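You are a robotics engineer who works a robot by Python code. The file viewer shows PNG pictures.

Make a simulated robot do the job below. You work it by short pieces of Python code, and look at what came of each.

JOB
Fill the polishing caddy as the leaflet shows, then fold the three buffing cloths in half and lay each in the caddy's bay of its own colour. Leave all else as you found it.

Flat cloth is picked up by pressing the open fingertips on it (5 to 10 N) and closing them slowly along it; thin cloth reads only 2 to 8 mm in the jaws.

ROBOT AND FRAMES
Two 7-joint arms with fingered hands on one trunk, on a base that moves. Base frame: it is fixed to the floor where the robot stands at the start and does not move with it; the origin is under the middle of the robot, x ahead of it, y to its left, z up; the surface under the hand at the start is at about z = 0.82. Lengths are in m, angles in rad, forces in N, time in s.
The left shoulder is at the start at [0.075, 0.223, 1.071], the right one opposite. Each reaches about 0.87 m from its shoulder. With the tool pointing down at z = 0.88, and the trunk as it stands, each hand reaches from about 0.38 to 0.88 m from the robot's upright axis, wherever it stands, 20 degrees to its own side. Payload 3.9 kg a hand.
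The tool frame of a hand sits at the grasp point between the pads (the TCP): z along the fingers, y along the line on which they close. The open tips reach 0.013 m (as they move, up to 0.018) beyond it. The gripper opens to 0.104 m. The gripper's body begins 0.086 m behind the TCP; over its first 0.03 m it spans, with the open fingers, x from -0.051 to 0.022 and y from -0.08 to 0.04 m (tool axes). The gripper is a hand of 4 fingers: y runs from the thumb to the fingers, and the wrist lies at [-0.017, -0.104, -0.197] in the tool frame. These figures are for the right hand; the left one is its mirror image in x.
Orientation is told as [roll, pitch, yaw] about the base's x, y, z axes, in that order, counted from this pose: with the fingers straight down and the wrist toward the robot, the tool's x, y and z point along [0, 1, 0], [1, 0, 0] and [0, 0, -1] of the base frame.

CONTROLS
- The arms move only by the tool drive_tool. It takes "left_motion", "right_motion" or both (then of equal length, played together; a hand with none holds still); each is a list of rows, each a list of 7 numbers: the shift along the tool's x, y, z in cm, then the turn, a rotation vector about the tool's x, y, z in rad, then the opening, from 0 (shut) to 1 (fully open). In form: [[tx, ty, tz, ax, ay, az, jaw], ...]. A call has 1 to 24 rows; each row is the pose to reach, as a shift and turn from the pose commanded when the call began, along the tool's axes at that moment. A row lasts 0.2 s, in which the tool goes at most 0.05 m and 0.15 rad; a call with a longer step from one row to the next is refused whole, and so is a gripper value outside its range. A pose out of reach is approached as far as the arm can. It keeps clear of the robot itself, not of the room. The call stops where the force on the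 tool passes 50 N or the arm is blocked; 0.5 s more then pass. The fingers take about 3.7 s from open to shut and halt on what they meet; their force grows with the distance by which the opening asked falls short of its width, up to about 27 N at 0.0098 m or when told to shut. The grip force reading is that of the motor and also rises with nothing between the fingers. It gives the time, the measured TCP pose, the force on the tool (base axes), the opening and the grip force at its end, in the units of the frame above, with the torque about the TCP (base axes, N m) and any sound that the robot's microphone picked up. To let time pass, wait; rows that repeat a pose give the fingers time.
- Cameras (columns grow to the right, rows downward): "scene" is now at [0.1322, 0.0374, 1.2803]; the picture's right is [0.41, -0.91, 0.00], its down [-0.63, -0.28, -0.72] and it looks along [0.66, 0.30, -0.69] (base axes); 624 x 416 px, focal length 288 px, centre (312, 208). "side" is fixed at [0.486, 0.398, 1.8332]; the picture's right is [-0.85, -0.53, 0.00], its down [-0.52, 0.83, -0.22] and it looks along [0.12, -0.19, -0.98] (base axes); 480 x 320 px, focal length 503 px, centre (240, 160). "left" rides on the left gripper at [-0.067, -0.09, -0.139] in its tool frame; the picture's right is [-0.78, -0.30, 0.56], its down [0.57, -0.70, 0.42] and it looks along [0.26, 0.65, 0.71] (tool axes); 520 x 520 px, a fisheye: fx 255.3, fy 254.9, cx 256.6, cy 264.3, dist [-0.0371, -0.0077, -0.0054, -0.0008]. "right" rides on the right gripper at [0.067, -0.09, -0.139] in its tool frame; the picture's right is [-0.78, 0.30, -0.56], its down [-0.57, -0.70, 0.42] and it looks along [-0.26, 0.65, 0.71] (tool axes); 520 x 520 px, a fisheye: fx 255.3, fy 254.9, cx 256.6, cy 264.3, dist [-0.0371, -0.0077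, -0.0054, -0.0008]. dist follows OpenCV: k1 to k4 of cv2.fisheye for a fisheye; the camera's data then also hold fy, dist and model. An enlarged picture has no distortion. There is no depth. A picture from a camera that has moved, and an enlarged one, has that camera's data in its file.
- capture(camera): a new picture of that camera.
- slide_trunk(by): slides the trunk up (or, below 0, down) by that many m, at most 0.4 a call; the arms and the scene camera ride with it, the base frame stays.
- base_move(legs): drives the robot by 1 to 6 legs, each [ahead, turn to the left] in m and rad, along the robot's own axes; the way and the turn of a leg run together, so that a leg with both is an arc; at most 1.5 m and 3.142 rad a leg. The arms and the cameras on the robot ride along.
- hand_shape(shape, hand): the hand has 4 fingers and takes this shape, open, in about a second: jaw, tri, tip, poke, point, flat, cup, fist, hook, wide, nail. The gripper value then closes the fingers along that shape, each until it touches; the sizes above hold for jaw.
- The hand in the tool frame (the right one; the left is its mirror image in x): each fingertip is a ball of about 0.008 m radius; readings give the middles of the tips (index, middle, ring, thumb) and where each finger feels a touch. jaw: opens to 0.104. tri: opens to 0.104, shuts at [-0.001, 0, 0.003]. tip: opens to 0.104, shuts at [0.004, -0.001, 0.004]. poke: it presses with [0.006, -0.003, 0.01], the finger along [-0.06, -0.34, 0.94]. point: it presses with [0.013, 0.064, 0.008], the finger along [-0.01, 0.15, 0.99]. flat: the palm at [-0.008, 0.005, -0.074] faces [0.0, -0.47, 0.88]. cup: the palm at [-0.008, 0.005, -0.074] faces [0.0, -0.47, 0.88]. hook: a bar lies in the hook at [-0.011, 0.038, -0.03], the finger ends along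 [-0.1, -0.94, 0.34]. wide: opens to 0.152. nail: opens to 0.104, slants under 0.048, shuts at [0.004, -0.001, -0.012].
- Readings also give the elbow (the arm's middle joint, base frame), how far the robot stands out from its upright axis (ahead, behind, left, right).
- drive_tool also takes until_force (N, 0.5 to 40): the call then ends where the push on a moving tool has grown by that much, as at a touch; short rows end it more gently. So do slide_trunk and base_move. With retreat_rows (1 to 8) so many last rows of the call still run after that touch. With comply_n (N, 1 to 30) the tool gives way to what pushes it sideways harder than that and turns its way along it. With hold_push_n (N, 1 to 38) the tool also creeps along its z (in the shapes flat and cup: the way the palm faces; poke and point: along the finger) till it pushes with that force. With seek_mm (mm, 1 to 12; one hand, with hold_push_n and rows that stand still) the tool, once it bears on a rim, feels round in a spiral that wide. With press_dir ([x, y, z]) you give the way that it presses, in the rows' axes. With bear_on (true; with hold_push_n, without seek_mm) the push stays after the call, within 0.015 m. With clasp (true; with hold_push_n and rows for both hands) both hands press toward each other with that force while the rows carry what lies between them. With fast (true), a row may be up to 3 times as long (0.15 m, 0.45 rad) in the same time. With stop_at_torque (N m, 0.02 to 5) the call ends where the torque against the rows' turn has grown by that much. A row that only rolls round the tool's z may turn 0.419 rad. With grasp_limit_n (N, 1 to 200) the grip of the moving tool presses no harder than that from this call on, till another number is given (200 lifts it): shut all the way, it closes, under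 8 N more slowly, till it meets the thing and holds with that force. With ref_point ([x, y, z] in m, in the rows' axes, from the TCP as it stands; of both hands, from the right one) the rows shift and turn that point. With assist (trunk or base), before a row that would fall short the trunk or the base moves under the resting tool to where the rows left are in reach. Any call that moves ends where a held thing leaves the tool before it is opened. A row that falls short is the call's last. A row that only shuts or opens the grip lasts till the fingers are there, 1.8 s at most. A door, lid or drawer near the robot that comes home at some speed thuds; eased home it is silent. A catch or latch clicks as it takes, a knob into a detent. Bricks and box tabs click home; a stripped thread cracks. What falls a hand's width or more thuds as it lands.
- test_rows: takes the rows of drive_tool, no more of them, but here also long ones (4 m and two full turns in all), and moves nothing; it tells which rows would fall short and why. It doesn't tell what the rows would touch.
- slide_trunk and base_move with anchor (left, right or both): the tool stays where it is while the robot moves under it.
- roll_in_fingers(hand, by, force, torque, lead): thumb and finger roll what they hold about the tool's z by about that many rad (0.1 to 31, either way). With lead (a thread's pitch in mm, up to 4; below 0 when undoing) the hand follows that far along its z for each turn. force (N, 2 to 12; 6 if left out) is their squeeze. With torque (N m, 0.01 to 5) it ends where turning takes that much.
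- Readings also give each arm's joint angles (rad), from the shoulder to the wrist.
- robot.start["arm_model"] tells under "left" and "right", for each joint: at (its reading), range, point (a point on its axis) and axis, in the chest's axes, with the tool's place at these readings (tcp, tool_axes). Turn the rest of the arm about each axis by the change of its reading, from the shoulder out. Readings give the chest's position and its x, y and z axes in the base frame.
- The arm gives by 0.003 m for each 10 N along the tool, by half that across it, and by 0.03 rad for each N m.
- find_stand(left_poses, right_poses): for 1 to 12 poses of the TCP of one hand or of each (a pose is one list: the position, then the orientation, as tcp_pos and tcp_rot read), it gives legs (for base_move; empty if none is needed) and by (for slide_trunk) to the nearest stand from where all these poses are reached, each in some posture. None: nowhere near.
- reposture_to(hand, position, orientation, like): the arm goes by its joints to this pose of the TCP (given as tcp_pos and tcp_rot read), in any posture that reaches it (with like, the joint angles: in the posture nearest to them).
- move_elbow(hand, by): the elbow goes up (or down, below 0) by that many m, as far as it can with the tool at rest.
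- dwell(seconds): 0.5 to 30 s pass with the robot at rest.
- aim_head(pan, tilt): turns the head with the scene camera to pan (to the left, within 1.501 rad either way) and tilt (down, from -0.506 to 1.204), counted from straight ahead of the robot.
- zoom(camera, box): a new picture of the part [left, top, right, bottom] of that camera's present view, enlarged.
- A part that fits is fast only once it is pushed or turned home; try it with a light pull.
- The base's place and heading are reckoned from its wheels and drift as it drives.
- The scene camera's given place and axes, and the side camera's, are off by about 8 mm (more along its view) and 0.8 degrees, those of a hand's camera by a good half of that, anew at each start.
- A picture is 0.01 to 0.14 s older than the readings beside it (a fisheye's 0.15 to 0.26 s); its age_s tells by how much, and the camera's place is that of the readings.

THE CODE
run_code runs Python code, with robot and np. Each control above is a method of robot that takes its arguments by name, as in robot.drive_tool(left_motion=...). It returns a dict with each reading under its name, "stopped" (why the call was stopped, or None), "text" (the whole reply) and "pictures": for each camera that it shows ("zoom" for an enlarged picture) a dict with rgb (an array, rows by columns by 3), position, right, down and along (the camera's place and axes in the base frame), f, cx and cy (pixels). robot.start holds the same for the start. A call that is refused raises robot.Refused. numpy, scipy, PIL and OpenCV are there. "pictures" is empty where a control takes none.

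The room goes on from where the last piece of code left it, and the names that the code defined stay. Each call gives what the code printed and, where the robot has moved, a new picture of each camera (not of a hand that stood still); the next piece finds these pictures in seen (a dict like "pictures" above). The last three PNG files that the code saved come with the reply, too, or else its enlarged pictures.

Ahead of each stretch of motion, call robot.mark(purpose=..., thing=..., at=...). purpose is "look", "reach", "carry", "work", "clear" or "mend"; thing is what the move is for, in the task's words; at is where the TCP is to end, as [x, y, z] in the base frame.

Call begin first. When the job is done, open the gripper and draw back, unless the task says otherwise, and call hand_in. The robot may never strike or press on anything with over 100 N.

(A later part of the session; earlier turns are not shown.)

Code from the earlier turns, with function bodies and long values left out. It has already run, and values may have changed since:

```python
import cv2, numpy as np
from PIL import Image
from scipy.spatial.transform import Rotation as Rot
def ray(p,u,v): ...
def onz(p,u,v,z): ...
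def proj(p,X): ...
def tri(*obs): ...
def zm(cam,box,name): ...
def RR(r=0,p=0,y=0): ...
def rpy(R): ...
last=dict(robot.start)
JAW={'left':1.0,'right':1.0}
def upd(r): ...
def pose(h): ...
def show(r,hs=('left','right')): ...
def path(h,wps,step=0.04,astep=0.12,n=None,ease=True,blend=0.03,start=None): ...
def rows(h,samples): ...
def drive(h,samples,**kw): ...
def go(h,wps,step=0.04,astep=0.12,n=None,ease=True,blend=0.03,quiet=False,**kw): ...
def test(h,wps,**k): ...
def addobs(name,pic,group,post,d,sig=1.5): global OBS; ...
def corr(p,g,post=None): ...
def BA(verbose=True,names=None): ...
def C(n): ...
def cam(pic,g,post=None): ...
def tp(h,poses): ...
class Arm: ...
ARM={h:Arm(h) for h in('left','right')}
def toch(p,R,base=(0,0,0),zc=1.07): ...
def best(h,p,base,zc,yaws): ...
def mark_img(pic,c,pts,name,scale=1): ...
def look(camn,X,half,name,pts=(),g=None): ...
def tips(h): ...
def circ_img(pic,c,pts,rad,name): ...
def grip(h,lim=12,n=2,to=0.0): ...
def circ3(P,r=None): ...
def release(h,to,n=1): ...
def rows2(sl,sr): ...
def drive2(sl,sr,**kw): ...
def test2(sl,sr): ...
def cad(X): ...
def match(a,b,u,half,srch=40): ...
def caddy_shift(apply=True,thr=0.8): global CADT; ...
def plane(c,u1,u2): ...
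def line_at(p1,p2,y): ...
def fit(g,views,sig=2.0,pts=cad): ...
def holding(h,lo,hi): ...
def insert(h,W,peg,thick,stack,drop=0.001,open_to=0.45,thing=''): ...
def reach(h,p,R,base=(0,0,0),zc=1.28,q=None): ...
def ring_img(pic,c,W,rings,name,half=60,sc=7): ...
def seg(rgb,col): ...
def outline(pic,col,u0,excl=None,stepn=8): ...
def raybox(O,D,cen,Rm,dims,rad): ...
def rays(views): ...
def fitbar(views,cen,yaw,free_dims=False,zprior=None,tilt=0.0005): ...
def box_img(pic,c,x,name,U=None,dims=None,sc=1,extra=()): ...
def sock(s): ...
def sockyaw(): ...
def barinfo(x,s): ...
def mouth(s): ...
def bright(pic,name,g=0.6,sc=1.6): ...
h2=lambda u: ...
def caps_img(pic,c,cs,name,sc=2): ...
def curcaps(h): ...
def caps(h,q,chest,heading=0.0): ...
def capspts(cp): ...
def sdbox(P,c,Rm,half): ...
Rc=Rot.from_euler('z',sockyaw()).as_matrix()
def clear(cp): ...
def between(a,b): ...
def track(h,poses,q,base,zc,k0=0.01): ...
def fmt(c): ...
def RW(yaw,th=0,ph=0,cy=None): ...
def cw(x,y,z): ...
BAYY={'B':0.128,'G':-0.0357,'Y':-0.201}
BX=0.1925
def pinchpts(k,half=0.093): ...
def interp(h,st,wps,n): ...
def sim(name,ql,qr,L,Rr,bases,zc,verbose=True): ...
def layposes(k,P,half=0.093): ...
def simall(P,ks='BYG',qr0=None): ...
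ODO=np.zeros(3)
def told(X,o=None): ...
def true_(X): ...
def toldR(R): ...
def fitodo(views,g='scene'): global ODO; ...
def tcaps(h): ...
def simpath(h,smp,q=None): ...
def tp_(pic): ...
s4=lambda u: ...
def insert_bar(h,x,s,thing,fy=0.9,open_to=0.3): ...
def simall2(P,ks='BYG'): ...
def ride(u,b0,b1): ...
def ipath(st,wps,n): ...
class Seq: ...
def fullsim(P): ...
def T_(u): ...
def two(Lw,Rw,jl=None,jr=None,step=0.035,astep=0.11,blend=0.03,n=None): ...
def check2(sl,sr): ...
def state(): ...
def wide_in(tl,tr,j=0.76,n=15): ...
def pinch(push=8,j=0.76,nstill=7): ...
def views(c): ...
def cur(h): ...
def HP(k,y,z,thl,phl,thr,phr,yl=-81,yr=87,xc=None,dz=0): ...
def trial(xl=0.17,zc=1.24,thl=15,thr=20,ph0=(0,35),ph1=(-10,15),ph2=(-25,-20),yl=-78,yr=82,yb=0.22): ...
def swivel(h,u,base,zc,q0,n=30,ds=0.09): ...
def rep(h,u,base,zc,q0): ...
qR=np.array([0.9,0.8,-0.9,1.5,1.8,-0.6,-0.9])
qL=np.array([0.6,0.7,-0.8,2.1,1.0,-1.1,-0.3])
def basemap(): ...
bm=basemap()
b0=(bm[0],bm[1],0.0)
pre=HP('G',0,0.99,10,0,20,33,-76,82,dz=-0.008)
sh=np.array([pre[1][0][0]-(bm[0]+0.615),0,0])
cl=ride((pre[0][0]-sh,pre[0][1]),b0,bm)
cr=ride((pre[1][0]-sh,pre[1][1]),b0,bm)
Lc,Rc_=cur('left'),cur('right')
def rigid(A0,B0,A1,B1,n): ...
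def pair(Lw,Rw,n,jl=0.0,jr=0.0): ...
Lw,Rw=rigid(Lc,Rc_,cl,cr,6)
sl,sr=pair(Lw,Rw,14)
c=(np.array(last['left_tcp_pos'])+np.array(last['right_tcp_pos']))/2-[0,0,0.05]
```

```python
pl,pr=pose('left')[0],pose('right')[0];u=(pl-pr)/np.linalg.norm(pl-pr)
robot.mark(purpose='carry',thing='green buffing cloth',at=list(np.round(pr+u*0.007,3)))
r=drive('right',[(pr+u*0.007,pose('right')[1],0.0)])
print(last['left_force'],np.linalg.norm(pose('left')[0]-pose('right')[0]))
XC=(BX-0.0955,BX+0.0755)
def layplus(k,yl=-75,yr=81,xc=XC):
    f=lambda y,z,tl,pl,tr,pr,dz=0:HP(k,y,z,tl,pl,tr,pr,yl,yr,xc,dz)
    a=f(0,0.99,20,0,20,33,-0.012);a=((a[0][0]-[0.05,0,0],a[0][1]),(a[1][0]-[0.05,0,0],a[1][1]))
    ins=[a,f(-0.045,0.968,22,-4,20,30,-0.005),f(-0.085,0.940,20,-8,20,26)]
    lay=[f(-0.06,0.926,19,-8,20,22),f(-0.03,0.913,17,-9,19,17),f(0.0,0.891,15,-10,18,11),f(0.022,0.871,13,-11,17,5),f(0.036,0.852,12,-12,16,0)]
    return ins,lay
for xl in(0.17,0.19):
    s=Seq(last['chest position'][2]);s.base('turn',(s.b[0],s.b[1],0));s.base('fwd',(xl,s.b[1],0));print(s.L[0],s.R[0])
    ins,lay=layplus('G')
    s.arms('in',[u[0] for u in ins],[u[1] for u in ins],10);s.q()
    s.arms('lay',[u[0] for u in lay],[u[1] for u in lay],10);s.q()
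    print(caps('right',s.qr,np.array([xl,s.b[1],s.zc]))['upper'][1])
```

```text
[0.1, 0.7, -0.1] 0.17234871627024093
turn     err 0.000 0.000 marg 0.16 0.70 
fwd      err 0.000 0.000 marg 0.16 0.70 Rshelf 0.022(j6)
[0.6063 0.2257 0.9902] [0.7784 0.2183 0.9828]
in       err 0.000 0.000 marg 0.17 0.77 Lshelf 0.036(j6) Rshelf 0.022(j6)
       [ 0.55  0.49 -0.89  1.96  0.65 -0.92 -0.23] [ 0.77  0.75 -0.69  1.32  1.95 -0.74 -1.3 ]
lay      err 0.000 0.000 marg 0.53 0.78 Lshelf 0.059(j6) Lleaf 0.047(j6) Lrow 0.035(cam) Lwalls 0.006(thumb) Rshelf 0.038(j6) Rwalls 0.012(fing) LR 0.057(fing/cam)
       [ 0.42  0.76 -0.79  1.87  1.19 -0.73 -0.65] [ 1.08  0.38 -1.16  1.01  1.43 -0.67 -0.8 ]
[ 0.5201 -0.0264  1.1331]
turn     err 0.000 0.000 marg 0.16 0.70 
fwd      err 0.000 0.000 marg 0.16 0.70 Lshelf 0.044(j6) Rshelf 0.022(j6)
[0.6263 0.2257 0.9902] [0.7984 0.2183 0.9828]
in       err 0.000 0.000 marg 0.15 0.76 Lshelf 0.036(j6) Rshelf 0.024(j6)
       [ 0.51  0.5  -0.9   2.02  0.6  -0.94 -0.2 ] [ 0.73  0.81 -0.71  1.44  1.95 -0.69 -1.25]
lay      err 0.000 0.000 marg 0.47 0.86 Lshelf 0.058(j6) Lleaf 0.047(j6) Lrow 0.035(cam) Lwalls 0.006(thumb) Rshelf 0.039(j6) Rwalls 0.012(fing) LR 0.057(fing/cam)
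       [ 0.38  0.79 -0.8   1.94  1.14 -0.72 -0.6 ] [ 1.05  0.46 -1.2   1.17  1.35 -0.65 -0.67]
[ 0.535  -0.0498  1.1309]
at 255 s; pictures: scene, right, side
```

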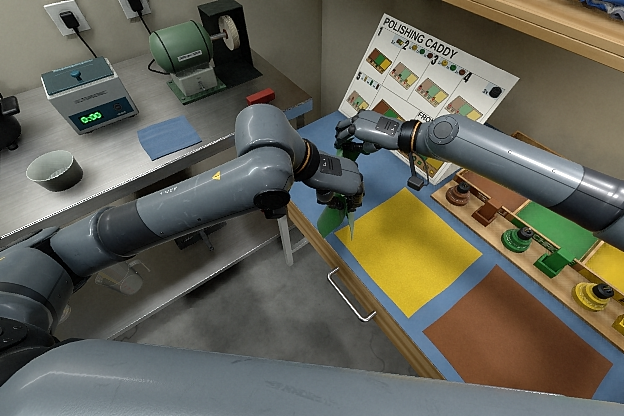

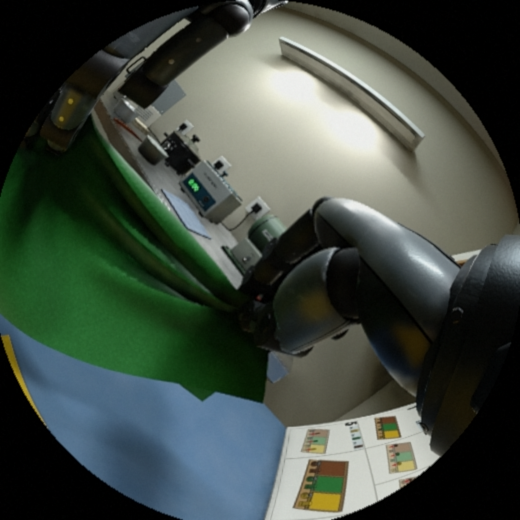

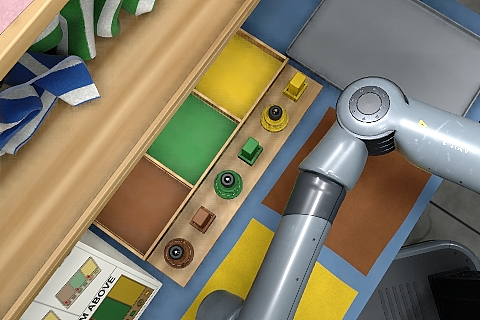

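```python
bm=basemap()
robot.mark(purpose='carry',thing='green buffing cloth',at=list(np.round(told([0.785,0.218,0.983]),3)))
r=upd(robot.base_move(legs=[[0,-bm[2]],[0.175-bm[0],0]]));show(r);print(r['robot x, y, heading'],r['chest position'])
pic=robot.capture(camera='scene')['pictures']['scene']
for k in('PY','PG','PB','plNL','plNR'):print(k,cad(k),proj(cam(pic,'scene'),told(cad(k))))
```

```text
t 258.8 stopped: None
  left pos [0.6245, 0.2085, 0.989] rot [0.168, -0.044, -1.398] F [0.5, 0.4, -0.3] T [-0.04, -0.01, 0.0] gap 0.0083 gf 27.3
  right pos [0.7949, 0.1971, 0.9816] rot [-0.253, -0.621, 1.337] F [-0.3, 1.4, -0.6] T [0.0, -0.02, -0.01] gap 0.0014 gf 27.4
[0.182, 0.2183, -0.025] [0.1869, 0.2172, 1.244]
PY [0.5953 0.1009 0.8932] [390.5782 246.1182]
PG [0.6019 0.2656 0.8933] [313.936  236.9749]
PB [0.6097 0.4305 0.893 ] [240.9379 227.8152]
plNL [0.5678 0.4805 0.8289] [221.6464 255.4583]
plNR [ 0.5465 -0.0181  0.8269] [440.3036 284.6425]
at 259 s; pictures: scene, right, left, side
```

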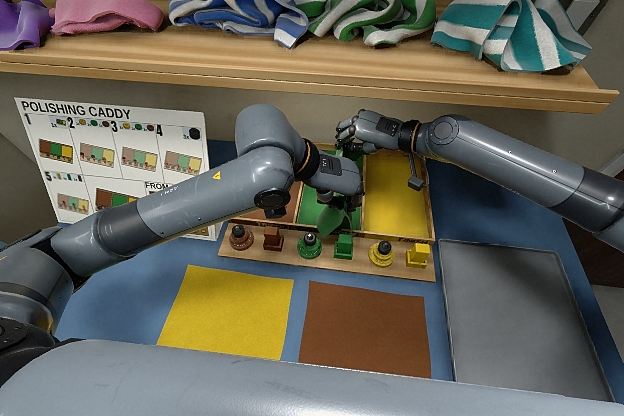

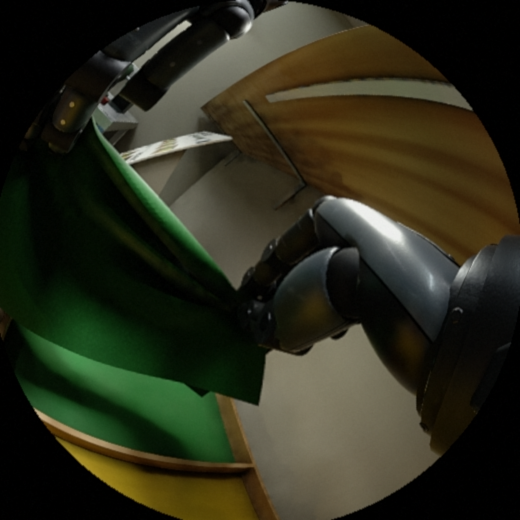

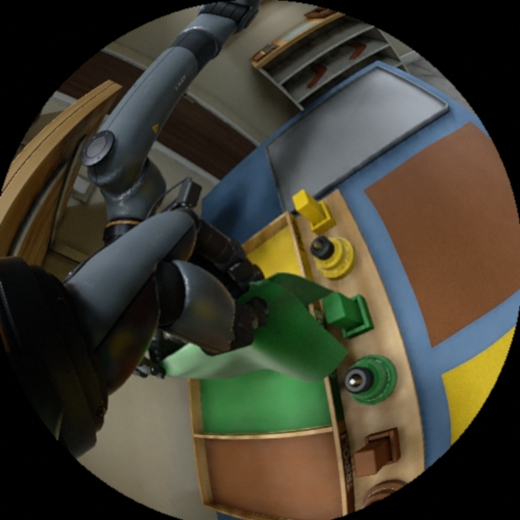

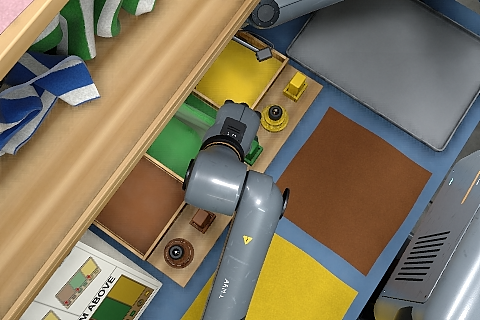

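```python
zs=robot.zoom(camera='scene',box=[205,160,445,320])['pictures']['zoom']
mark_img(zs,cam(zs,'scene'),[told(cad(k)) for k in('PY','PG','PB','plNL','plNR')],'c.png')
print([np.round(proj(cam(zs,'scene'),told(cad(k))),1) for k in('PY','PG','PB','plNL','plNR')])
Image.open('c.png').resize((1248,832),Image.BICUBIC).save('c.png')
zr=robot.zoom(camera='right',box=[140,230,330,420])['pictures']['zoom'];bright(zr,'b.png',g=0.45,sc=1.5)
zq=robot.zoom(camera='scene',box=[305,110,410,180])['pictures']['zoom'];bright(zq,'a.png',sc=1.5)
print(last['right_fingertips'])
```

```text
[array([482.3, 223.2]), array([283.3, 199.4]), array([ 93.8, 175.7]), array([ 43.7, 247.5]), array([611.4, 323.2])]
[[0.0085, 0.01, 0.0045], [-0.0113, 0.0086, 0.0038], [-0.0299, -0.0039, -0.0639], [0.001, -0.0018, 0.0002]]
at 260 s; pictures: c.png, b.png, a.png
```

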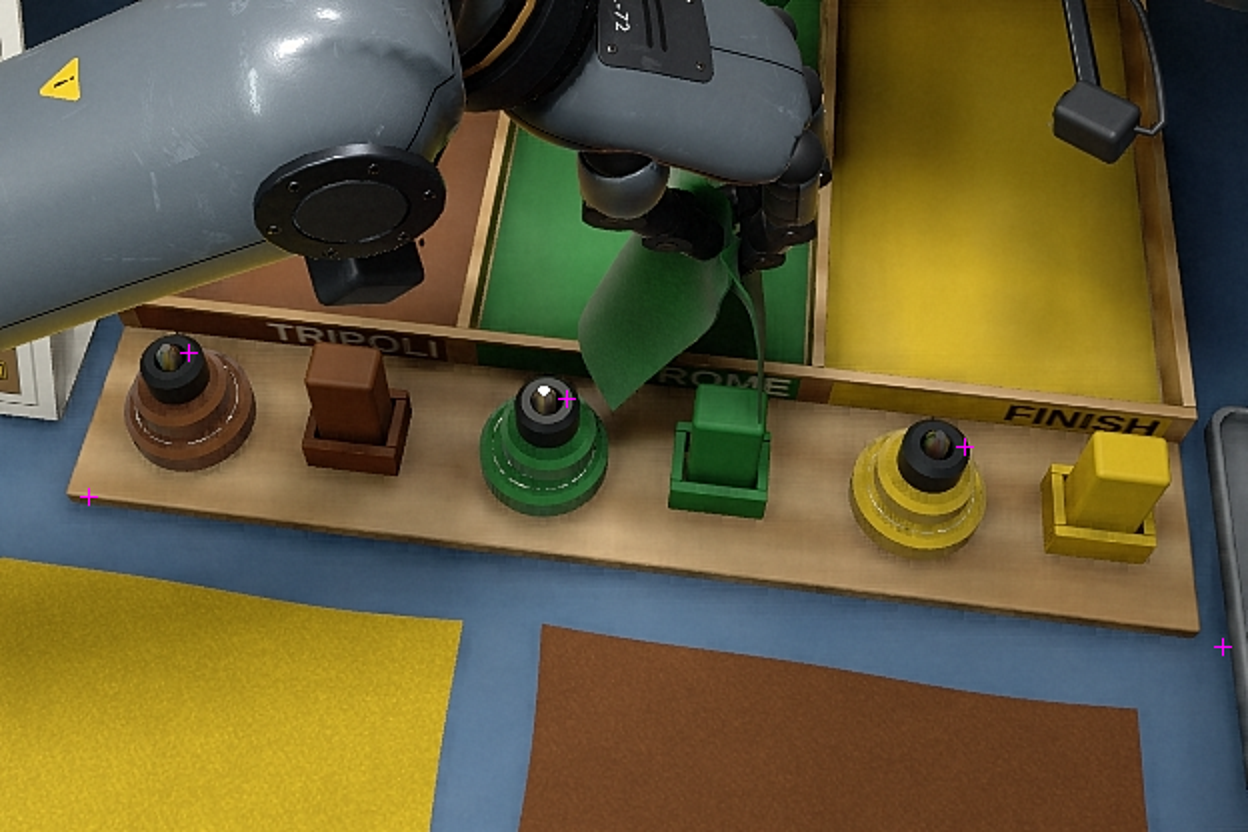

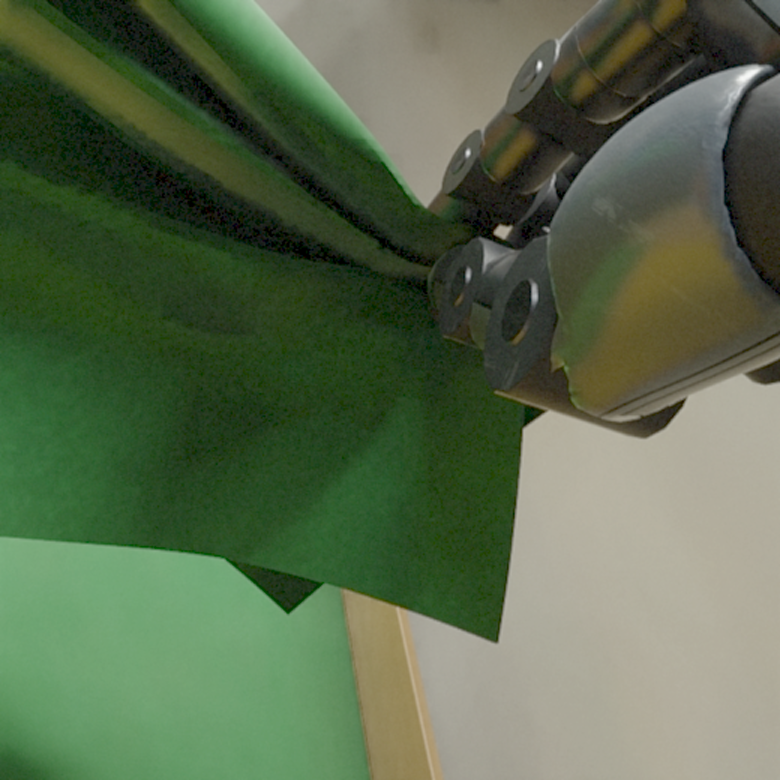

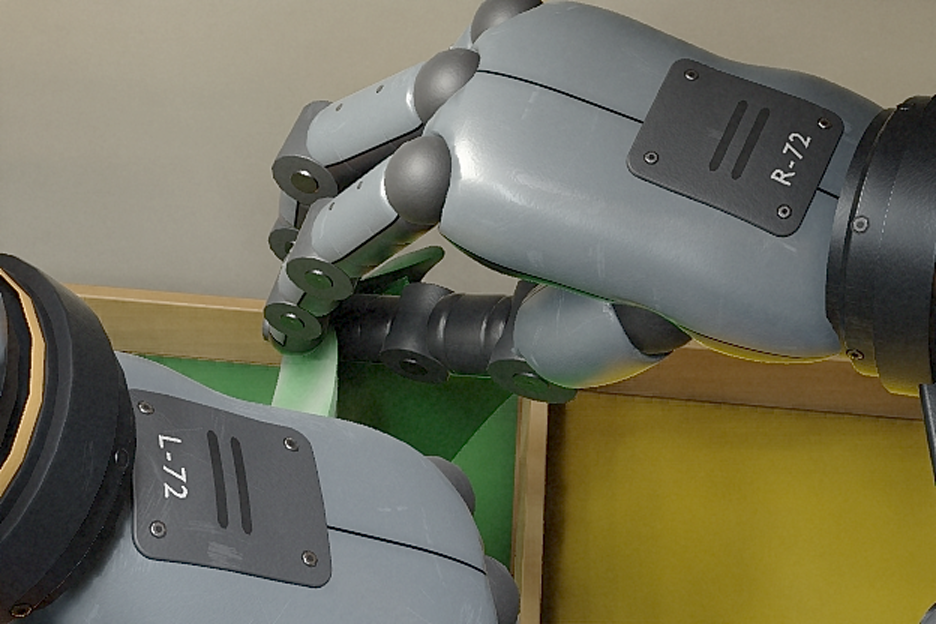

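```python
fitodo([(zs,[(cad('PY'),(467,220)),(cad('PG'),(271.5,198)),(cad('PB'),(85,176.5)),(cad('plNL'),(34,247)),(cad('plNR'),(599,316.5))])])
print(basemap(),cur('left')[0],cur('right')[0])
def cf(X):
    v=Rc.T@(np.array(X)-cad('PG')*[1,1,0]);return np.round(v,4)
print('Rc',Rc.shape,cf(cur('left')[0]),cf(cur('right')[0]))
zl=robot.zoom(camera='left',box=[200,220,420,440])['pictures']['zoom']
Lq=tp_(cam(zl,'left'))
mark_img(zl,Lq,[cad('PG'),cad('PY')],'a.png');print(proj(Lq,cad('PG')),proj(Lq,cad('PY')))
Image.open('a.png').resize((1040,1040),Image.BICUBIC).save('a.png')
zr2=robot.zoom(camera='right',box=[120,320,320,510])['pictures']['zoom'];Rq=tp_(cam(zr2,'right'))
pts=[cw(0.333,BAYY['G']-0.079,0.853),cw(0.333,BAYY['G']-0.079,0.831),cw(0.333,BAYY['G'],0.831),cw(0.2,BAYY['G']-0.079,0.853)]
mark_img(zr2,Rq,pts,'b.png');print([np.round(proj(Rq,p),1) for p in pts],zr2['rgb'].shape)
im=np.array(Image.open('b.png').convert('RGB'));bright({'rgb':im},'b.png',g=0.5,sc=2)
```

```text
ODO [ 0.0037  0.0016 -0.0059] [ 3.  -1.   0.3 -0.7 -2.7 -1.1 -0.9  0.8  0.4  1. ]
(np.float64(0.17705111631866746), np.float64(0.21777178739990607), np.float64(-0.019108440668415792)) [0.6196 0.2106 0.989 ] [0.7901 0.2002 0.9816]
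Rc (3, 3) [ 0.0201 -0.0542  0.989 ] [ 0.1909 -0.057   0.9816]
[287.2329 290.544 ] [206.2625  48.456 ]
[array([426.9, 292. ]), array([412.4, 301.7]), array([400.4, 228.2]), array([323.9, 294.3])] (520, 520, 3)
at 260 s; pictures: a.png, b.png
```

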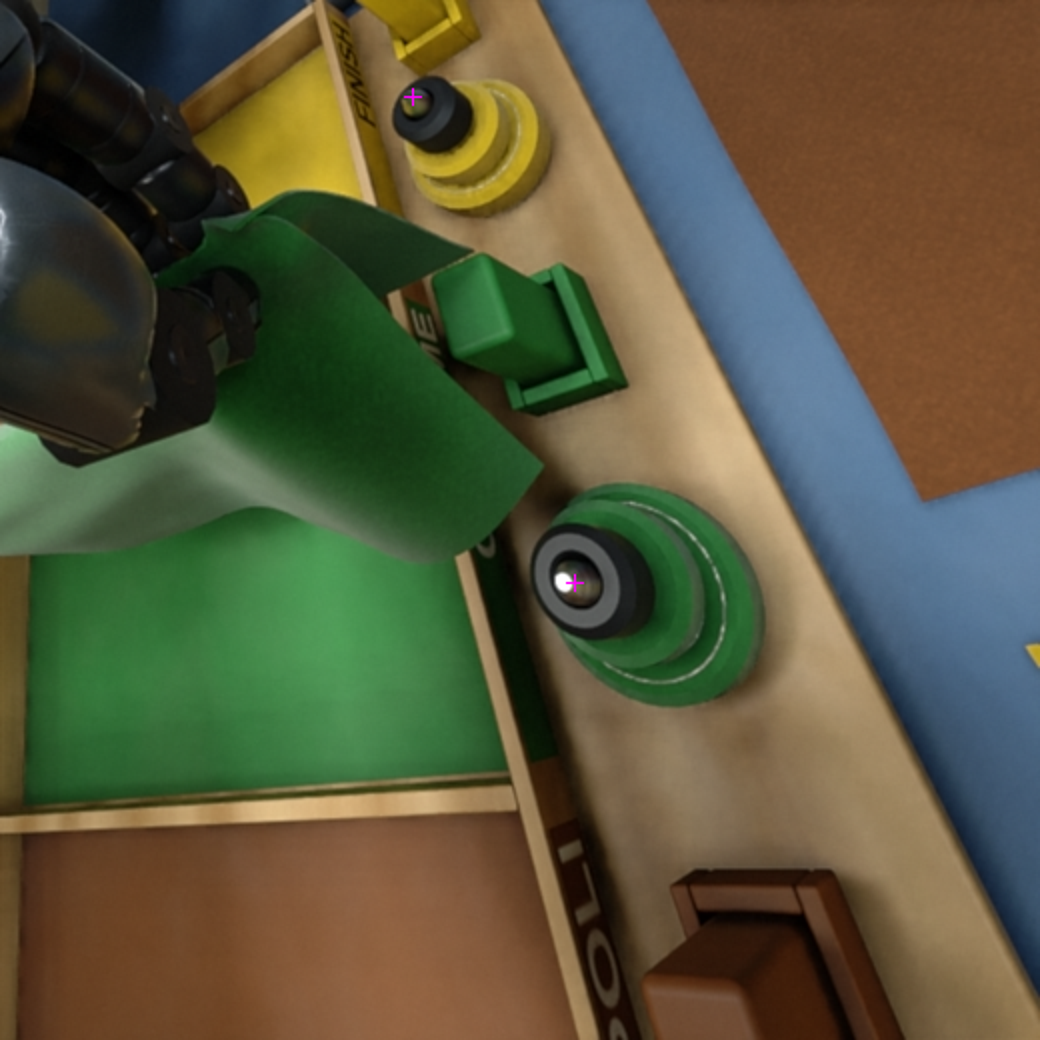

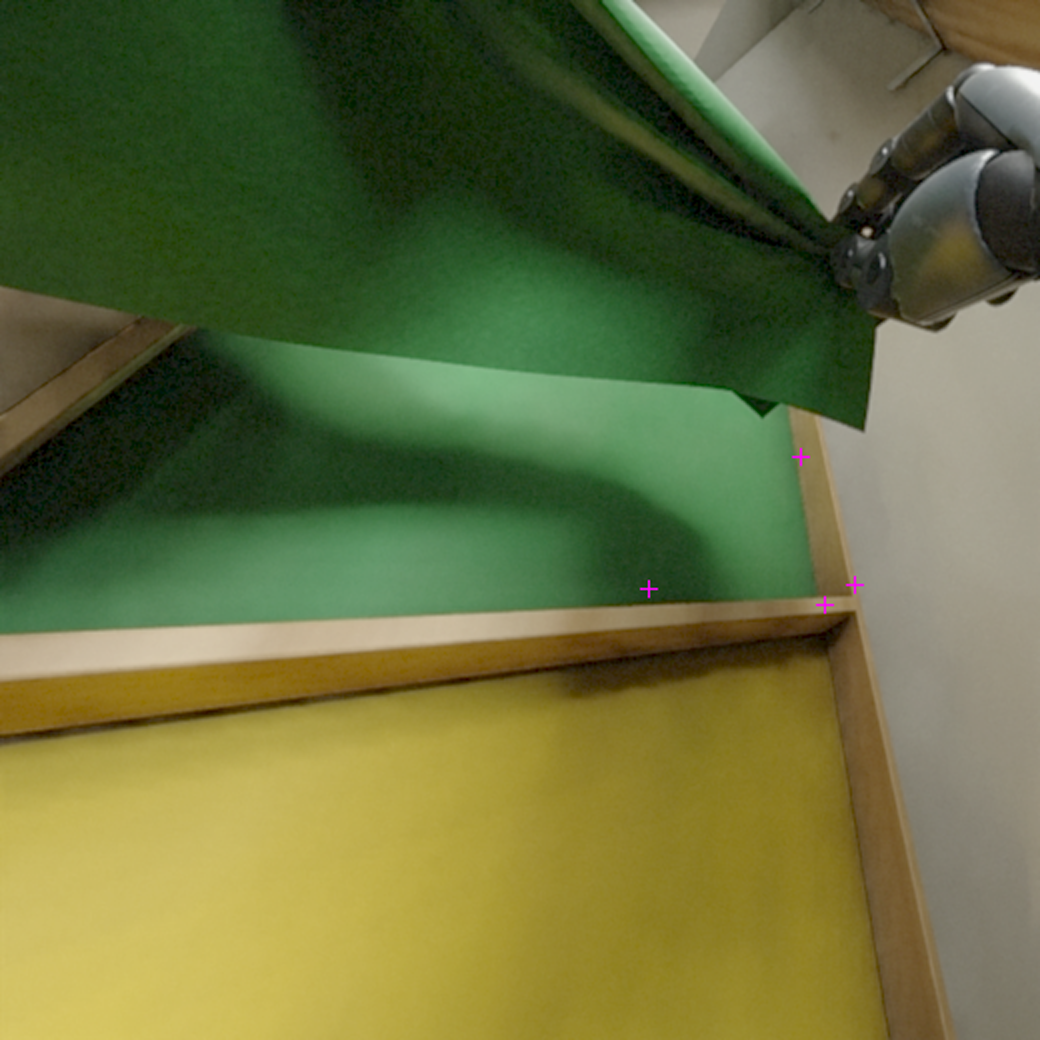

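```python
S=tp_(cam(zs,'scene'))
a=tri((S,306,205),(Lq,271.5,233));print('NL',cf(a[0]),a[1])
a=tri((S,382.5,216),(Lq,236.5,125));print('NR',cf(a[0]),a[1])
pr=cur('right')[0]
for nm,uv in(('FR',(432,215.5)),('FL',(381.5,208.5))):
    o,dd=ray(Rq,*uv);print(nm,[(cf(o+dd*t).tolist(),round(np.linalg.norm(o+dd*t-pr),3)) for t in(0.17,0.19,0.21,0.23,0.25)])
# divider as the right camera sees it
for uv in((100,314),(324,303.5),(426,298)):print('wall top',cf(onz(Rq,*uv,0.853)),cf(onz(Rq,*uv,0.849)))
print('floor',cf(onz(Rq,415,318,0.831)),cf(onz(Rq,200,350.5,0.831)))
```

```text
NL [ 0.0003 -0.0294  0.8871] [0.0004 0.0004]
NR [-0.0059 -0.0937  0.8971] [0.0018 0.0018]
FR [([0.2052, -0.1118, 0.9569], np.float64(0.062)), ([0.2213, -0.1037, 0.9481], np.float64(0.065)), ([0.2373, -0.0957, 0.9393], np.float64(0.074)), ([0.2534, -0.0877, 0.9305], np.float64(0.086)), ([0.2695, -0.0796, 0.9217], np.float64(0.101))]
FL [([0.1809, -0.099, 0.933], np.float64(0.065)), ([0.1941, -0.0894, 0.9214], np.float64(0.068)), ([0.2073, -0.0799, 0.9098], np.float64(0.077)), ([0.2205, -0.0703, 0.8983], np.float64(0.089)), ([0.2337, -0.0608, 0.8867], np.float64(0.104))]
wall top [ 0.0929 -0.1194  0.853 ] [ 0.0934 -0.118   0.849 ]
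wall top [ 0.2008 -0.1198  0.853 ] [ 0.2038 -0.1184  0.849 ]
wall top [ 0.3289 -0.1196  0.853 ] [ 0.3347 -0.1183  0.849 ]
floor [ 0.3329 -0.1279  0.831 ] [ 0.1427 -0.1285  0.831 ]
at 260 s; pictures: none, as the robot has not moved
```

```python
XC=(0.0945,0.2675)
def LP(k,y,z,tl,pl,tr,pr,dz=0,dx=0,yl=-75,yr=81,xc=None,dyr=-0.004):
    xc=XC if xc is None else xc
    return (cw(xc[0]+dx,BAYY[k]+y,z),RW(yl,tl,pl)),(cw(xc[1]+dx,BAYY[k]+y+dyr,z+dz),RW(yr,tr,pr))
ins=[LP('G',-0.022,0.987,17,0,20,33,-0.010,-0.035),LP('G',-0.045,0.968,21,-4,20,30,-0.006,-0.003),LP('G',-0.083,0.942,20,-8,20,26,-0.002)]
sl,sr=pair([u[0] for u in ins],[u[1] for u in ins],10)
if check2(sl,sr):
    robot.mark(purpose='carry',thing='green buffing cloth',at=list(np.round(sr[-1][0],3)))
    drive2(sl,sr);state();print(last['right_elbow'])
    zs=robot.zoom(camera='scene',box=[260,130,425,240])['pictures']['zoom'];bright(zs,'c.png',sc=1.5)
    zl=robot.zoom(camera='left',box=[180,200,400,420])['pictures']['zoom'];bright(zl,'a.png',sc=1.5)
    zr=robot.zoom(camera='right',box=[60,240,320,500])['pictures']['zoom'];bright(zr,'b.png',g=0.5,sc=1.5)
```

```text
model    err 0.000 0.000 marg 0.17 0.74 Lshelf 0.031(j6) Rshelf 0.020(j6)
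      [ 0.51  0.57 -0.89  2.05  0.63 -0.91 -0.19] [ 0.79  0.77 -0.76  1.38  1.98 -0.68 -1.27]
10 every row is in reach
t 261.9 stopped: None
  left pos [0.6949, 0.1405, 0.9431] rot [0.305, -0.216, -1.365] F [1.8, 0.2, -0.1] T [0.03, 0.03, -0.03] gap 0.0083 gf 26.7
  right pos [0.8668, 0.1273, 0.9409] rot [-0.272, -0.499, 1.351] F [-1.8, 1.2, -0.1] T [-0.03, 0.0, -0.02] gap 0.0014 gf 26.9
L [0.527, 0.581, -0.899, 2.051, 0.628, -0.915, -0.173] shelf 0.052(j6) 
R [0.84, 0.803, -0.838, 1.374, 2.056, -0.646, -1.297] shelf 0.032(j6) (np.float64(0.071), 'fing', 'cam') [0.185, 0.2171, 1.2437]
[0.4699, -0.173, 1.1319]
at 262 s; pictures: scene, right, left, side, c.png, a.png, b.png
```

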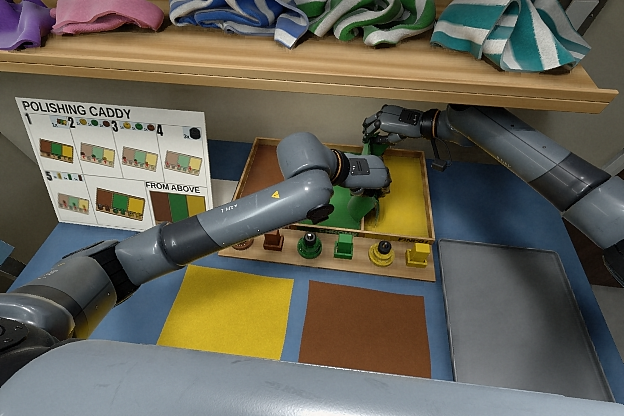

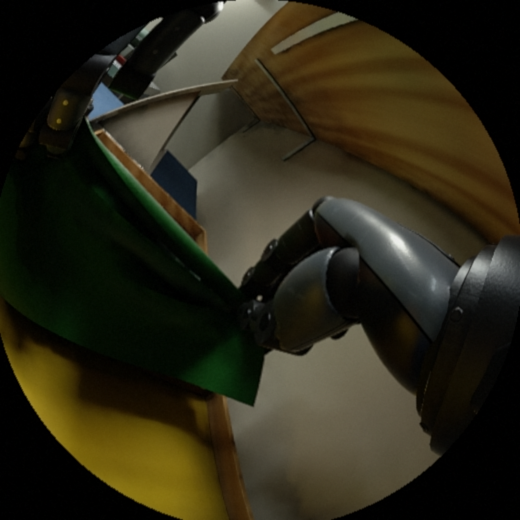

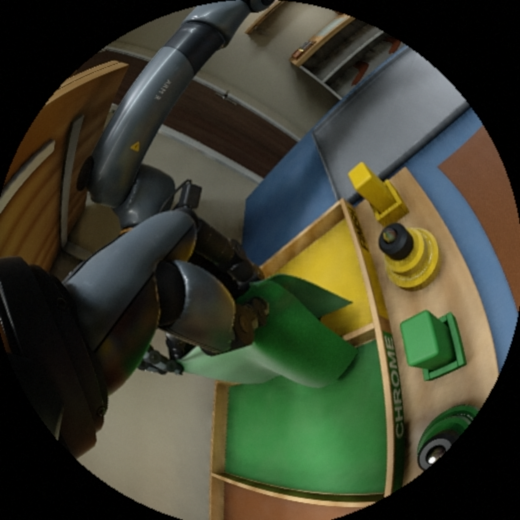

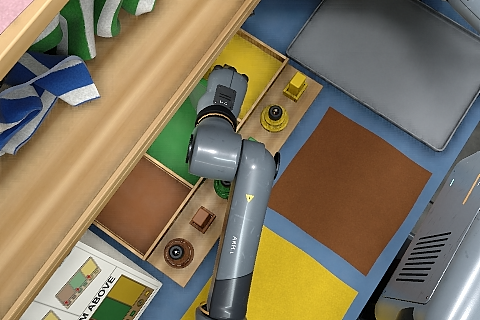

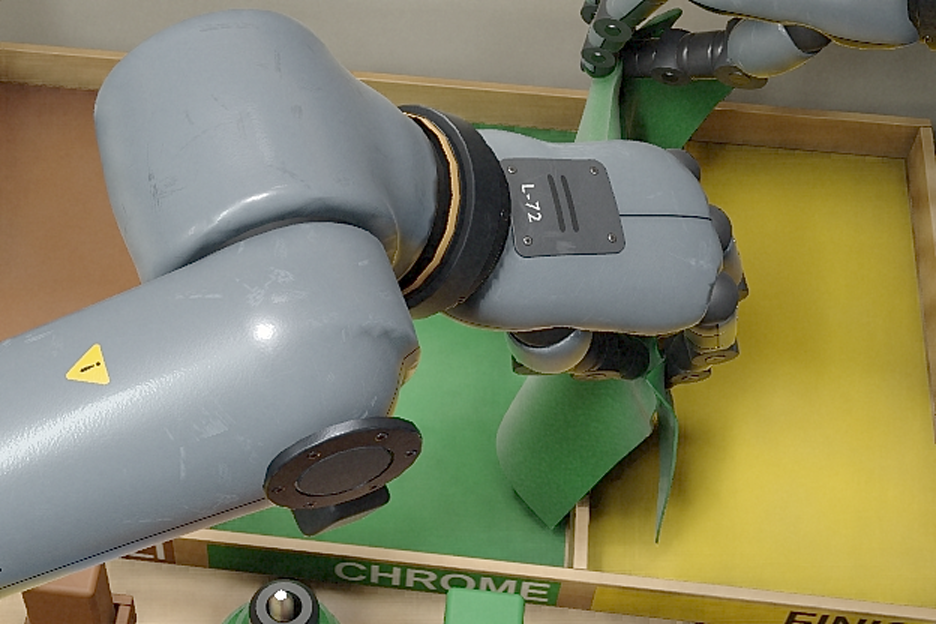

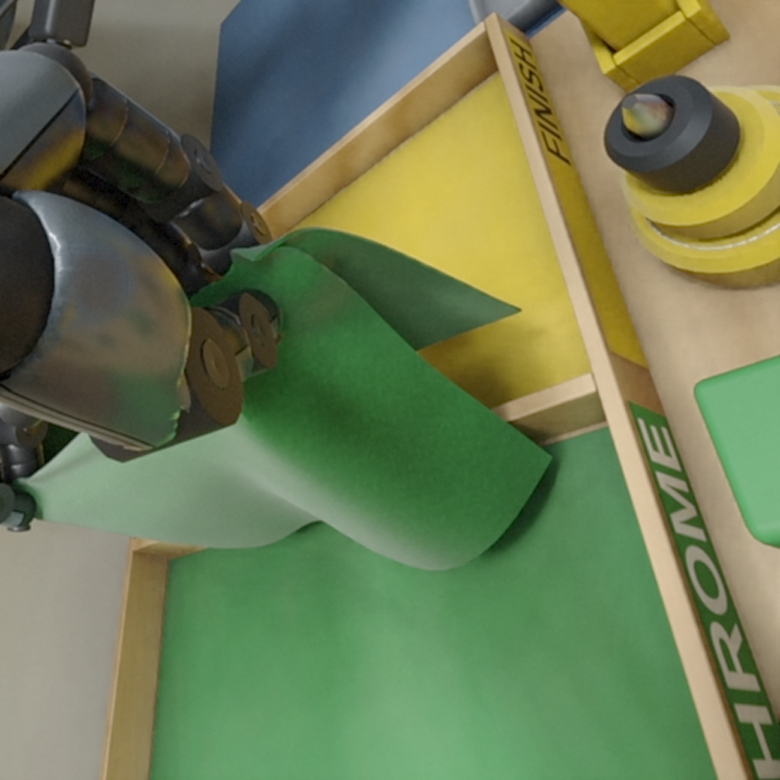

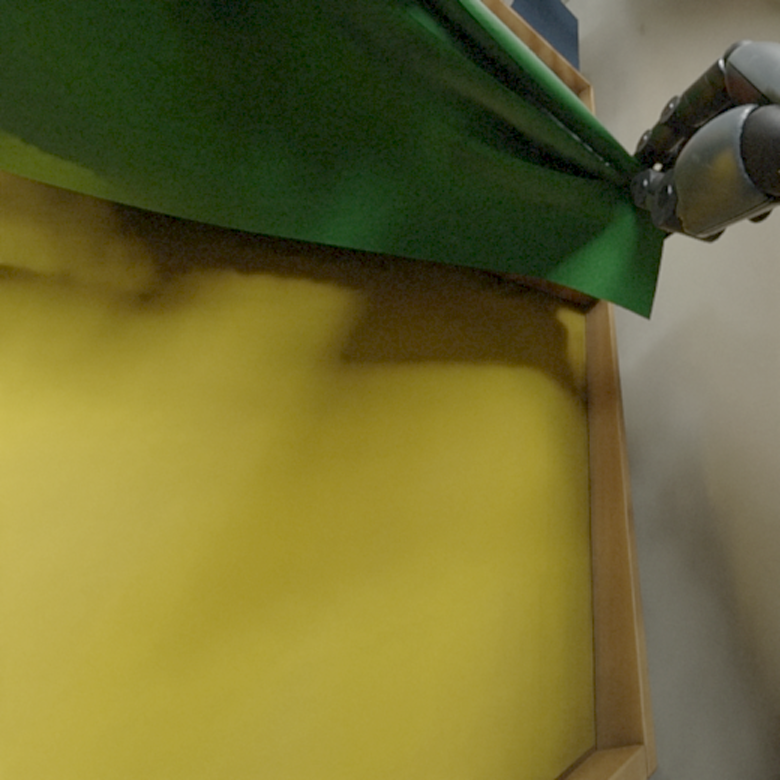

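```python
lay=[LP('G',-0.108,0.940,14,-12,19,25,-0.003),LP('G',-0.092,0.930,13,-14,19,24,-0.004),LP('G',-0.06,0.925,12,-14,19,21,-0.004),LP('G',-0.03,0.913,12,-14,18,17,-0.003),LP('G',0.0,0.892,11,-14,17,11),LP('G',0.022,0.872,10,-14,16,5),LP('G',0.037,0.853,10,-14,15,0)]
sl,sr=pair([u[0] for u in lay],[u[1] for u in lay],18)
if check2(sl,sr):
    robot.mark(purpose='carry',thing='green buffing cloth',at=list(np.round(sr[-1][0],3)))
    drive2(sl,sr);state();print(last['right_elbow'])
    zs=robot.zoom(camera='scene',box=[240,130,405,240])['pictures']['zoom'];bright(zs,'c.png',sc=1.5)
    zl=robot.zoom(camera='left',box=[150,160,400,410])['pictures']['zoom'];bright(zl,'a.png',sc=1.5)
    zr=robot.zoom(camera='right',box=[40,200,320,480])['pictures']['zoom'];bright(zr,'b.png',g=0.5,sc=1.5)
```

```text
model    err 0.000 0.000 marg 0.48 0.78 Lshelf 0.049(j6) Lleaf 0.039(j6) Lrow 0.036(cam) Lwalls 0.006(thumb) Rshelf 0.032(j6) Rwalls 0.013(fing)
      [ 0.39  0.84 -0.76  1.92  1.3  -0.71 -0.68] [ 1.13  0.37 -1.24  1.03  1.48 -0.65 -0.76]
18 every row is in reach
t 266.4 stopped: None
  left pos [0.7017, 0.2594, 0.8514] rot [0.105, -0.292, -1.36] F [-0.1, 0.2, 0.0] T [0.03, -0.02, 0.01] gap 0.0083 gf 27.1
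  right pos [0.8745, 0.2484, 0.8538] rot [-0.26, -0.042, 1.367] F [0.0, 0.4, 0.7] T [-0.09, 0.02, 0.01] gap 0.0011 gf 27.0
L [0.391, 0.841, -0.773, 1.909, 1.328, -0.695, -0.709] leaf 0.037(j6) row 0.033(cam) walls 0.004(thumb) 
R [1.192, 0.394, -1.361, 1.038, 1.588, -0.579, -0.744] shelf 0.024(elbow) walls 0.013(fing) (np.float64(0.064), 'fing', 'cam') [0.1853, 0.2174, 1.2444]
[0.54, -0.039, 1.159]
at 266 s; pictures: scene, right, left, side, c.png, a.png, b.png
```

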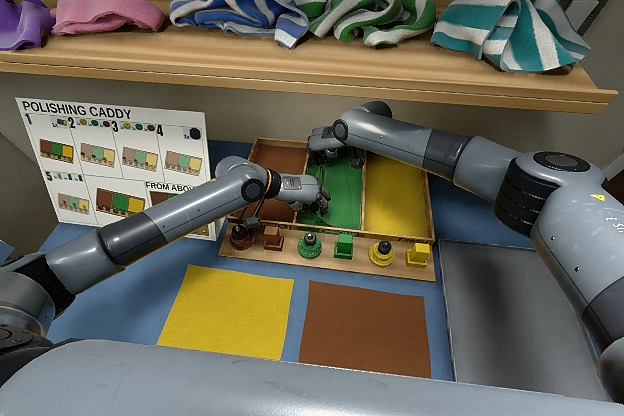

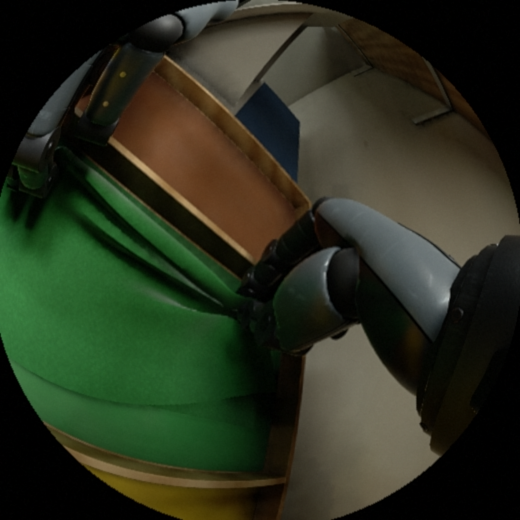

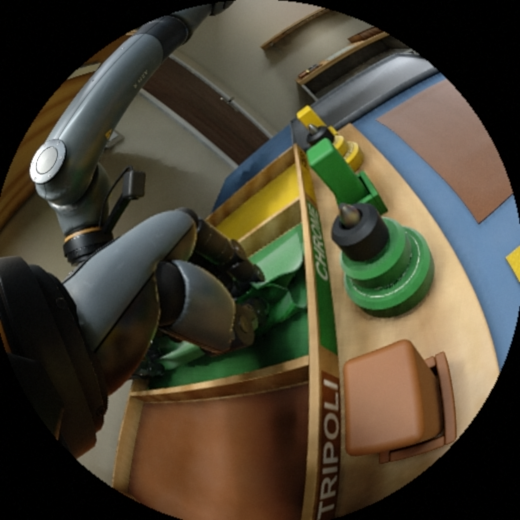

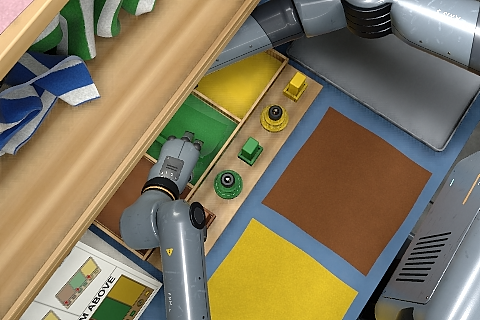

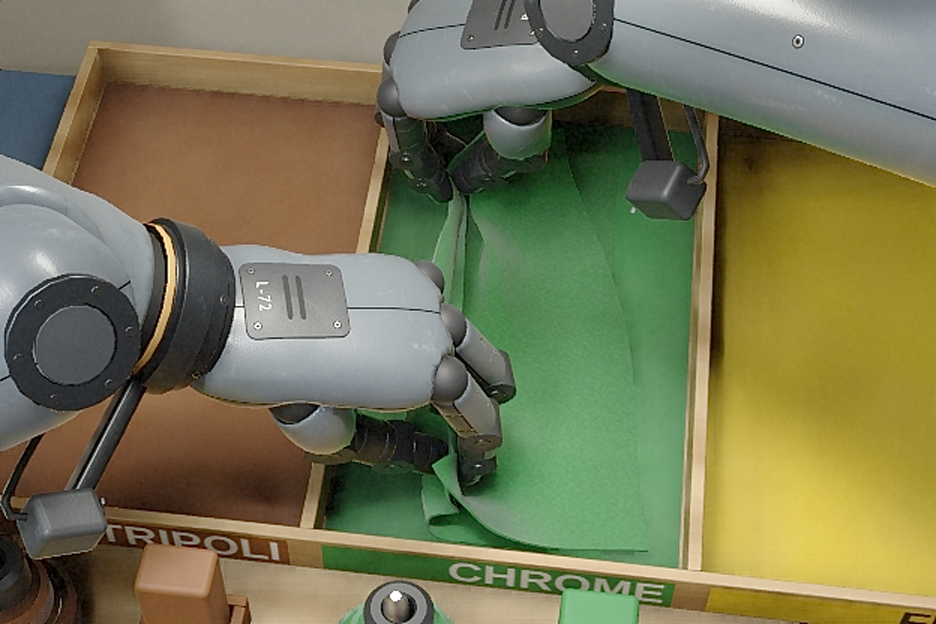

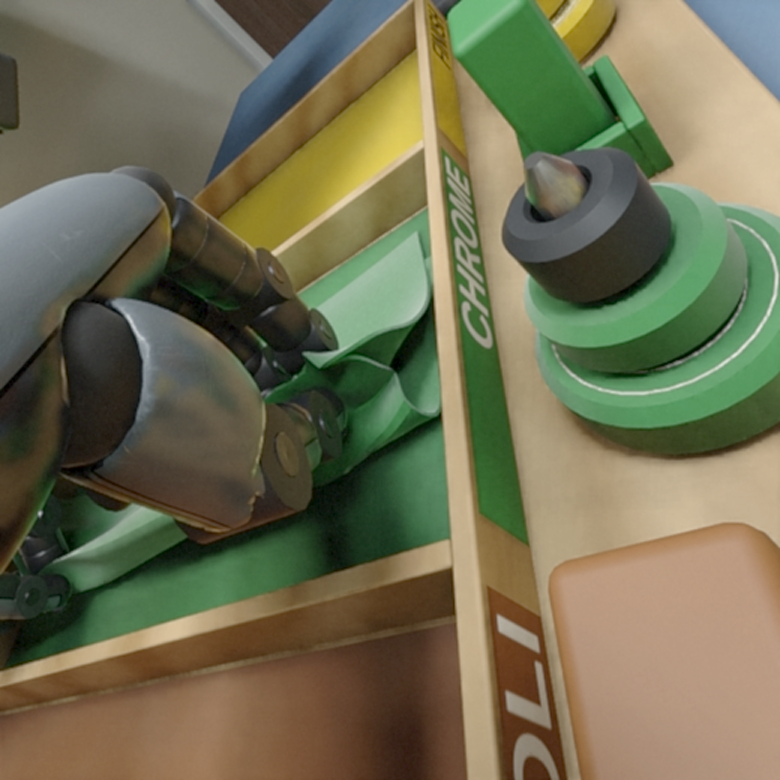

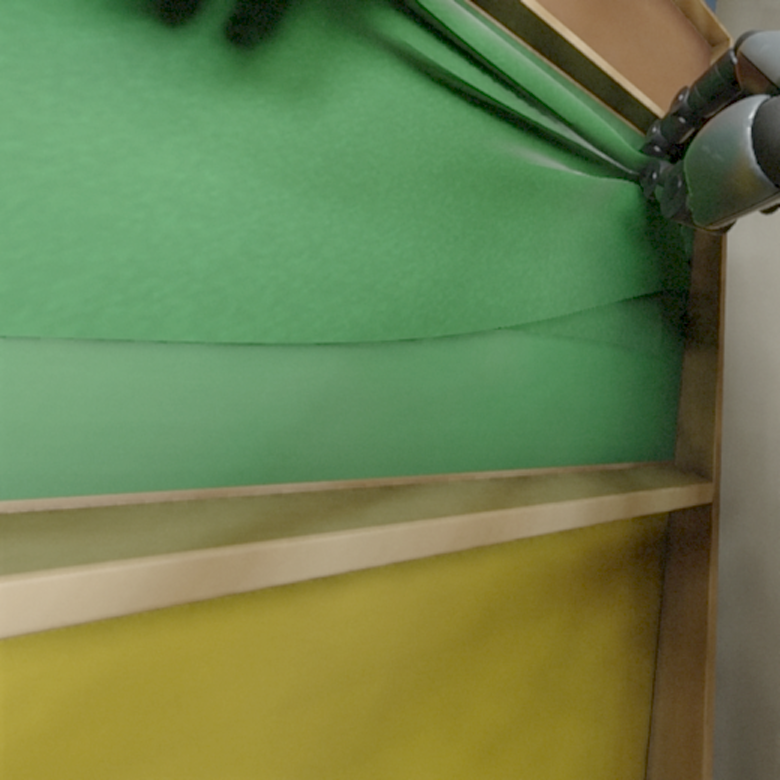

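```python
def enh(pic,name,sc=2,lo=None,hi=None,ch=None):
    im=pic['rgb'].astype(np.float32)
    g=im.mean(2) if ch is None else im[...,ch]
    lab=cv2.cvtColor(pic['rgb'],cv2.COLOR_RGB2LAB);lab[...,0]=cv2.createCLAHE(clipLimit=3.0,tileGridSize=(4,4)).apply(lab[...,0])
    o=cv2.cvtColor(lab,cv2.COLOR_LAB2RGB);o=np.clip(255*(o/255.)**0.8,0,255).astype(np.uint8)
    Image.fromarray(cv2.resize(o,None,fx=sc,fy=sc,interpolation=cv2.INTER_CUBIC)).save(name)
zs=robot.zoom(camera='scene',box=[298,190,370,238])['pictures']['zoom'];enh(zs,'c.png',1.6)
zl=robot.zoom(camera='left',box=[225,220,325,340])['pictures']['zoom'];enh(zl,'a.png',1.6)
zd=robot.zoom(camera='side',box=[140,85,260,195])['pictures']['zoom'];enh(zd,'b.png',2)
print(zs['rgb'].shape,zl['rgb'].shape,zd['rgb'].shape)
S=tp_(cam(robot.zoom(camera='scene',box=[240,130,405,240])['pictures']['zoom'],'scene'))
for nm,uv in dict(NR=(648,550),mid=(632,380),FR=(565,135),sfold=(425,520)).items():print(nm,cf(onz(S,uv[0]/1.5,uv[1]/1.5,0.835))-[0,BAYY['G'],0])
Rq=tp_(cam(zr,'right'))
for nm,uv in dict(FR=(662,291),FL=(668,352),x=(510,328),mid=(250,343)).items():print(nm,cf(onz(Rq,uv[0]/1.5,uv[1]/1.5,0.834))-[0,BAYY['G'],0])
print('wall',cf(onz(Rq,600/1.5,465/1.5,0.853))-[0,BAYY['G'],0],cf(onz(Rq,680/1.5,400/1.5,0.831))-[0,BAYY['G'],0])
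```

```text
(416, 624, 3) (520, 520, 3) (320, 480, 3)
NR [ 0.0719 -0.0645  0.835 ]
mid [ 0.1638 -0.0522  0.835 ]
FR [ 0.3205 -0.0082  0.835 ]
sfold [0.0748 0.0337 0.835 ]
FR [ 0.3074 -0.0136  0.834 ]
FL [ 0.3195 -0.0407  0.834 ]
x [ 0.2262 -0.0443  0.834 ]
mid [ 0.1626 -0.0573  0.834 ]
wall [ 0.2682 -0.0766  0.853 ] [ 0.338  -0.0601  0.831 ]
at 266 s; pictures: c.png, a.png, b.png
```

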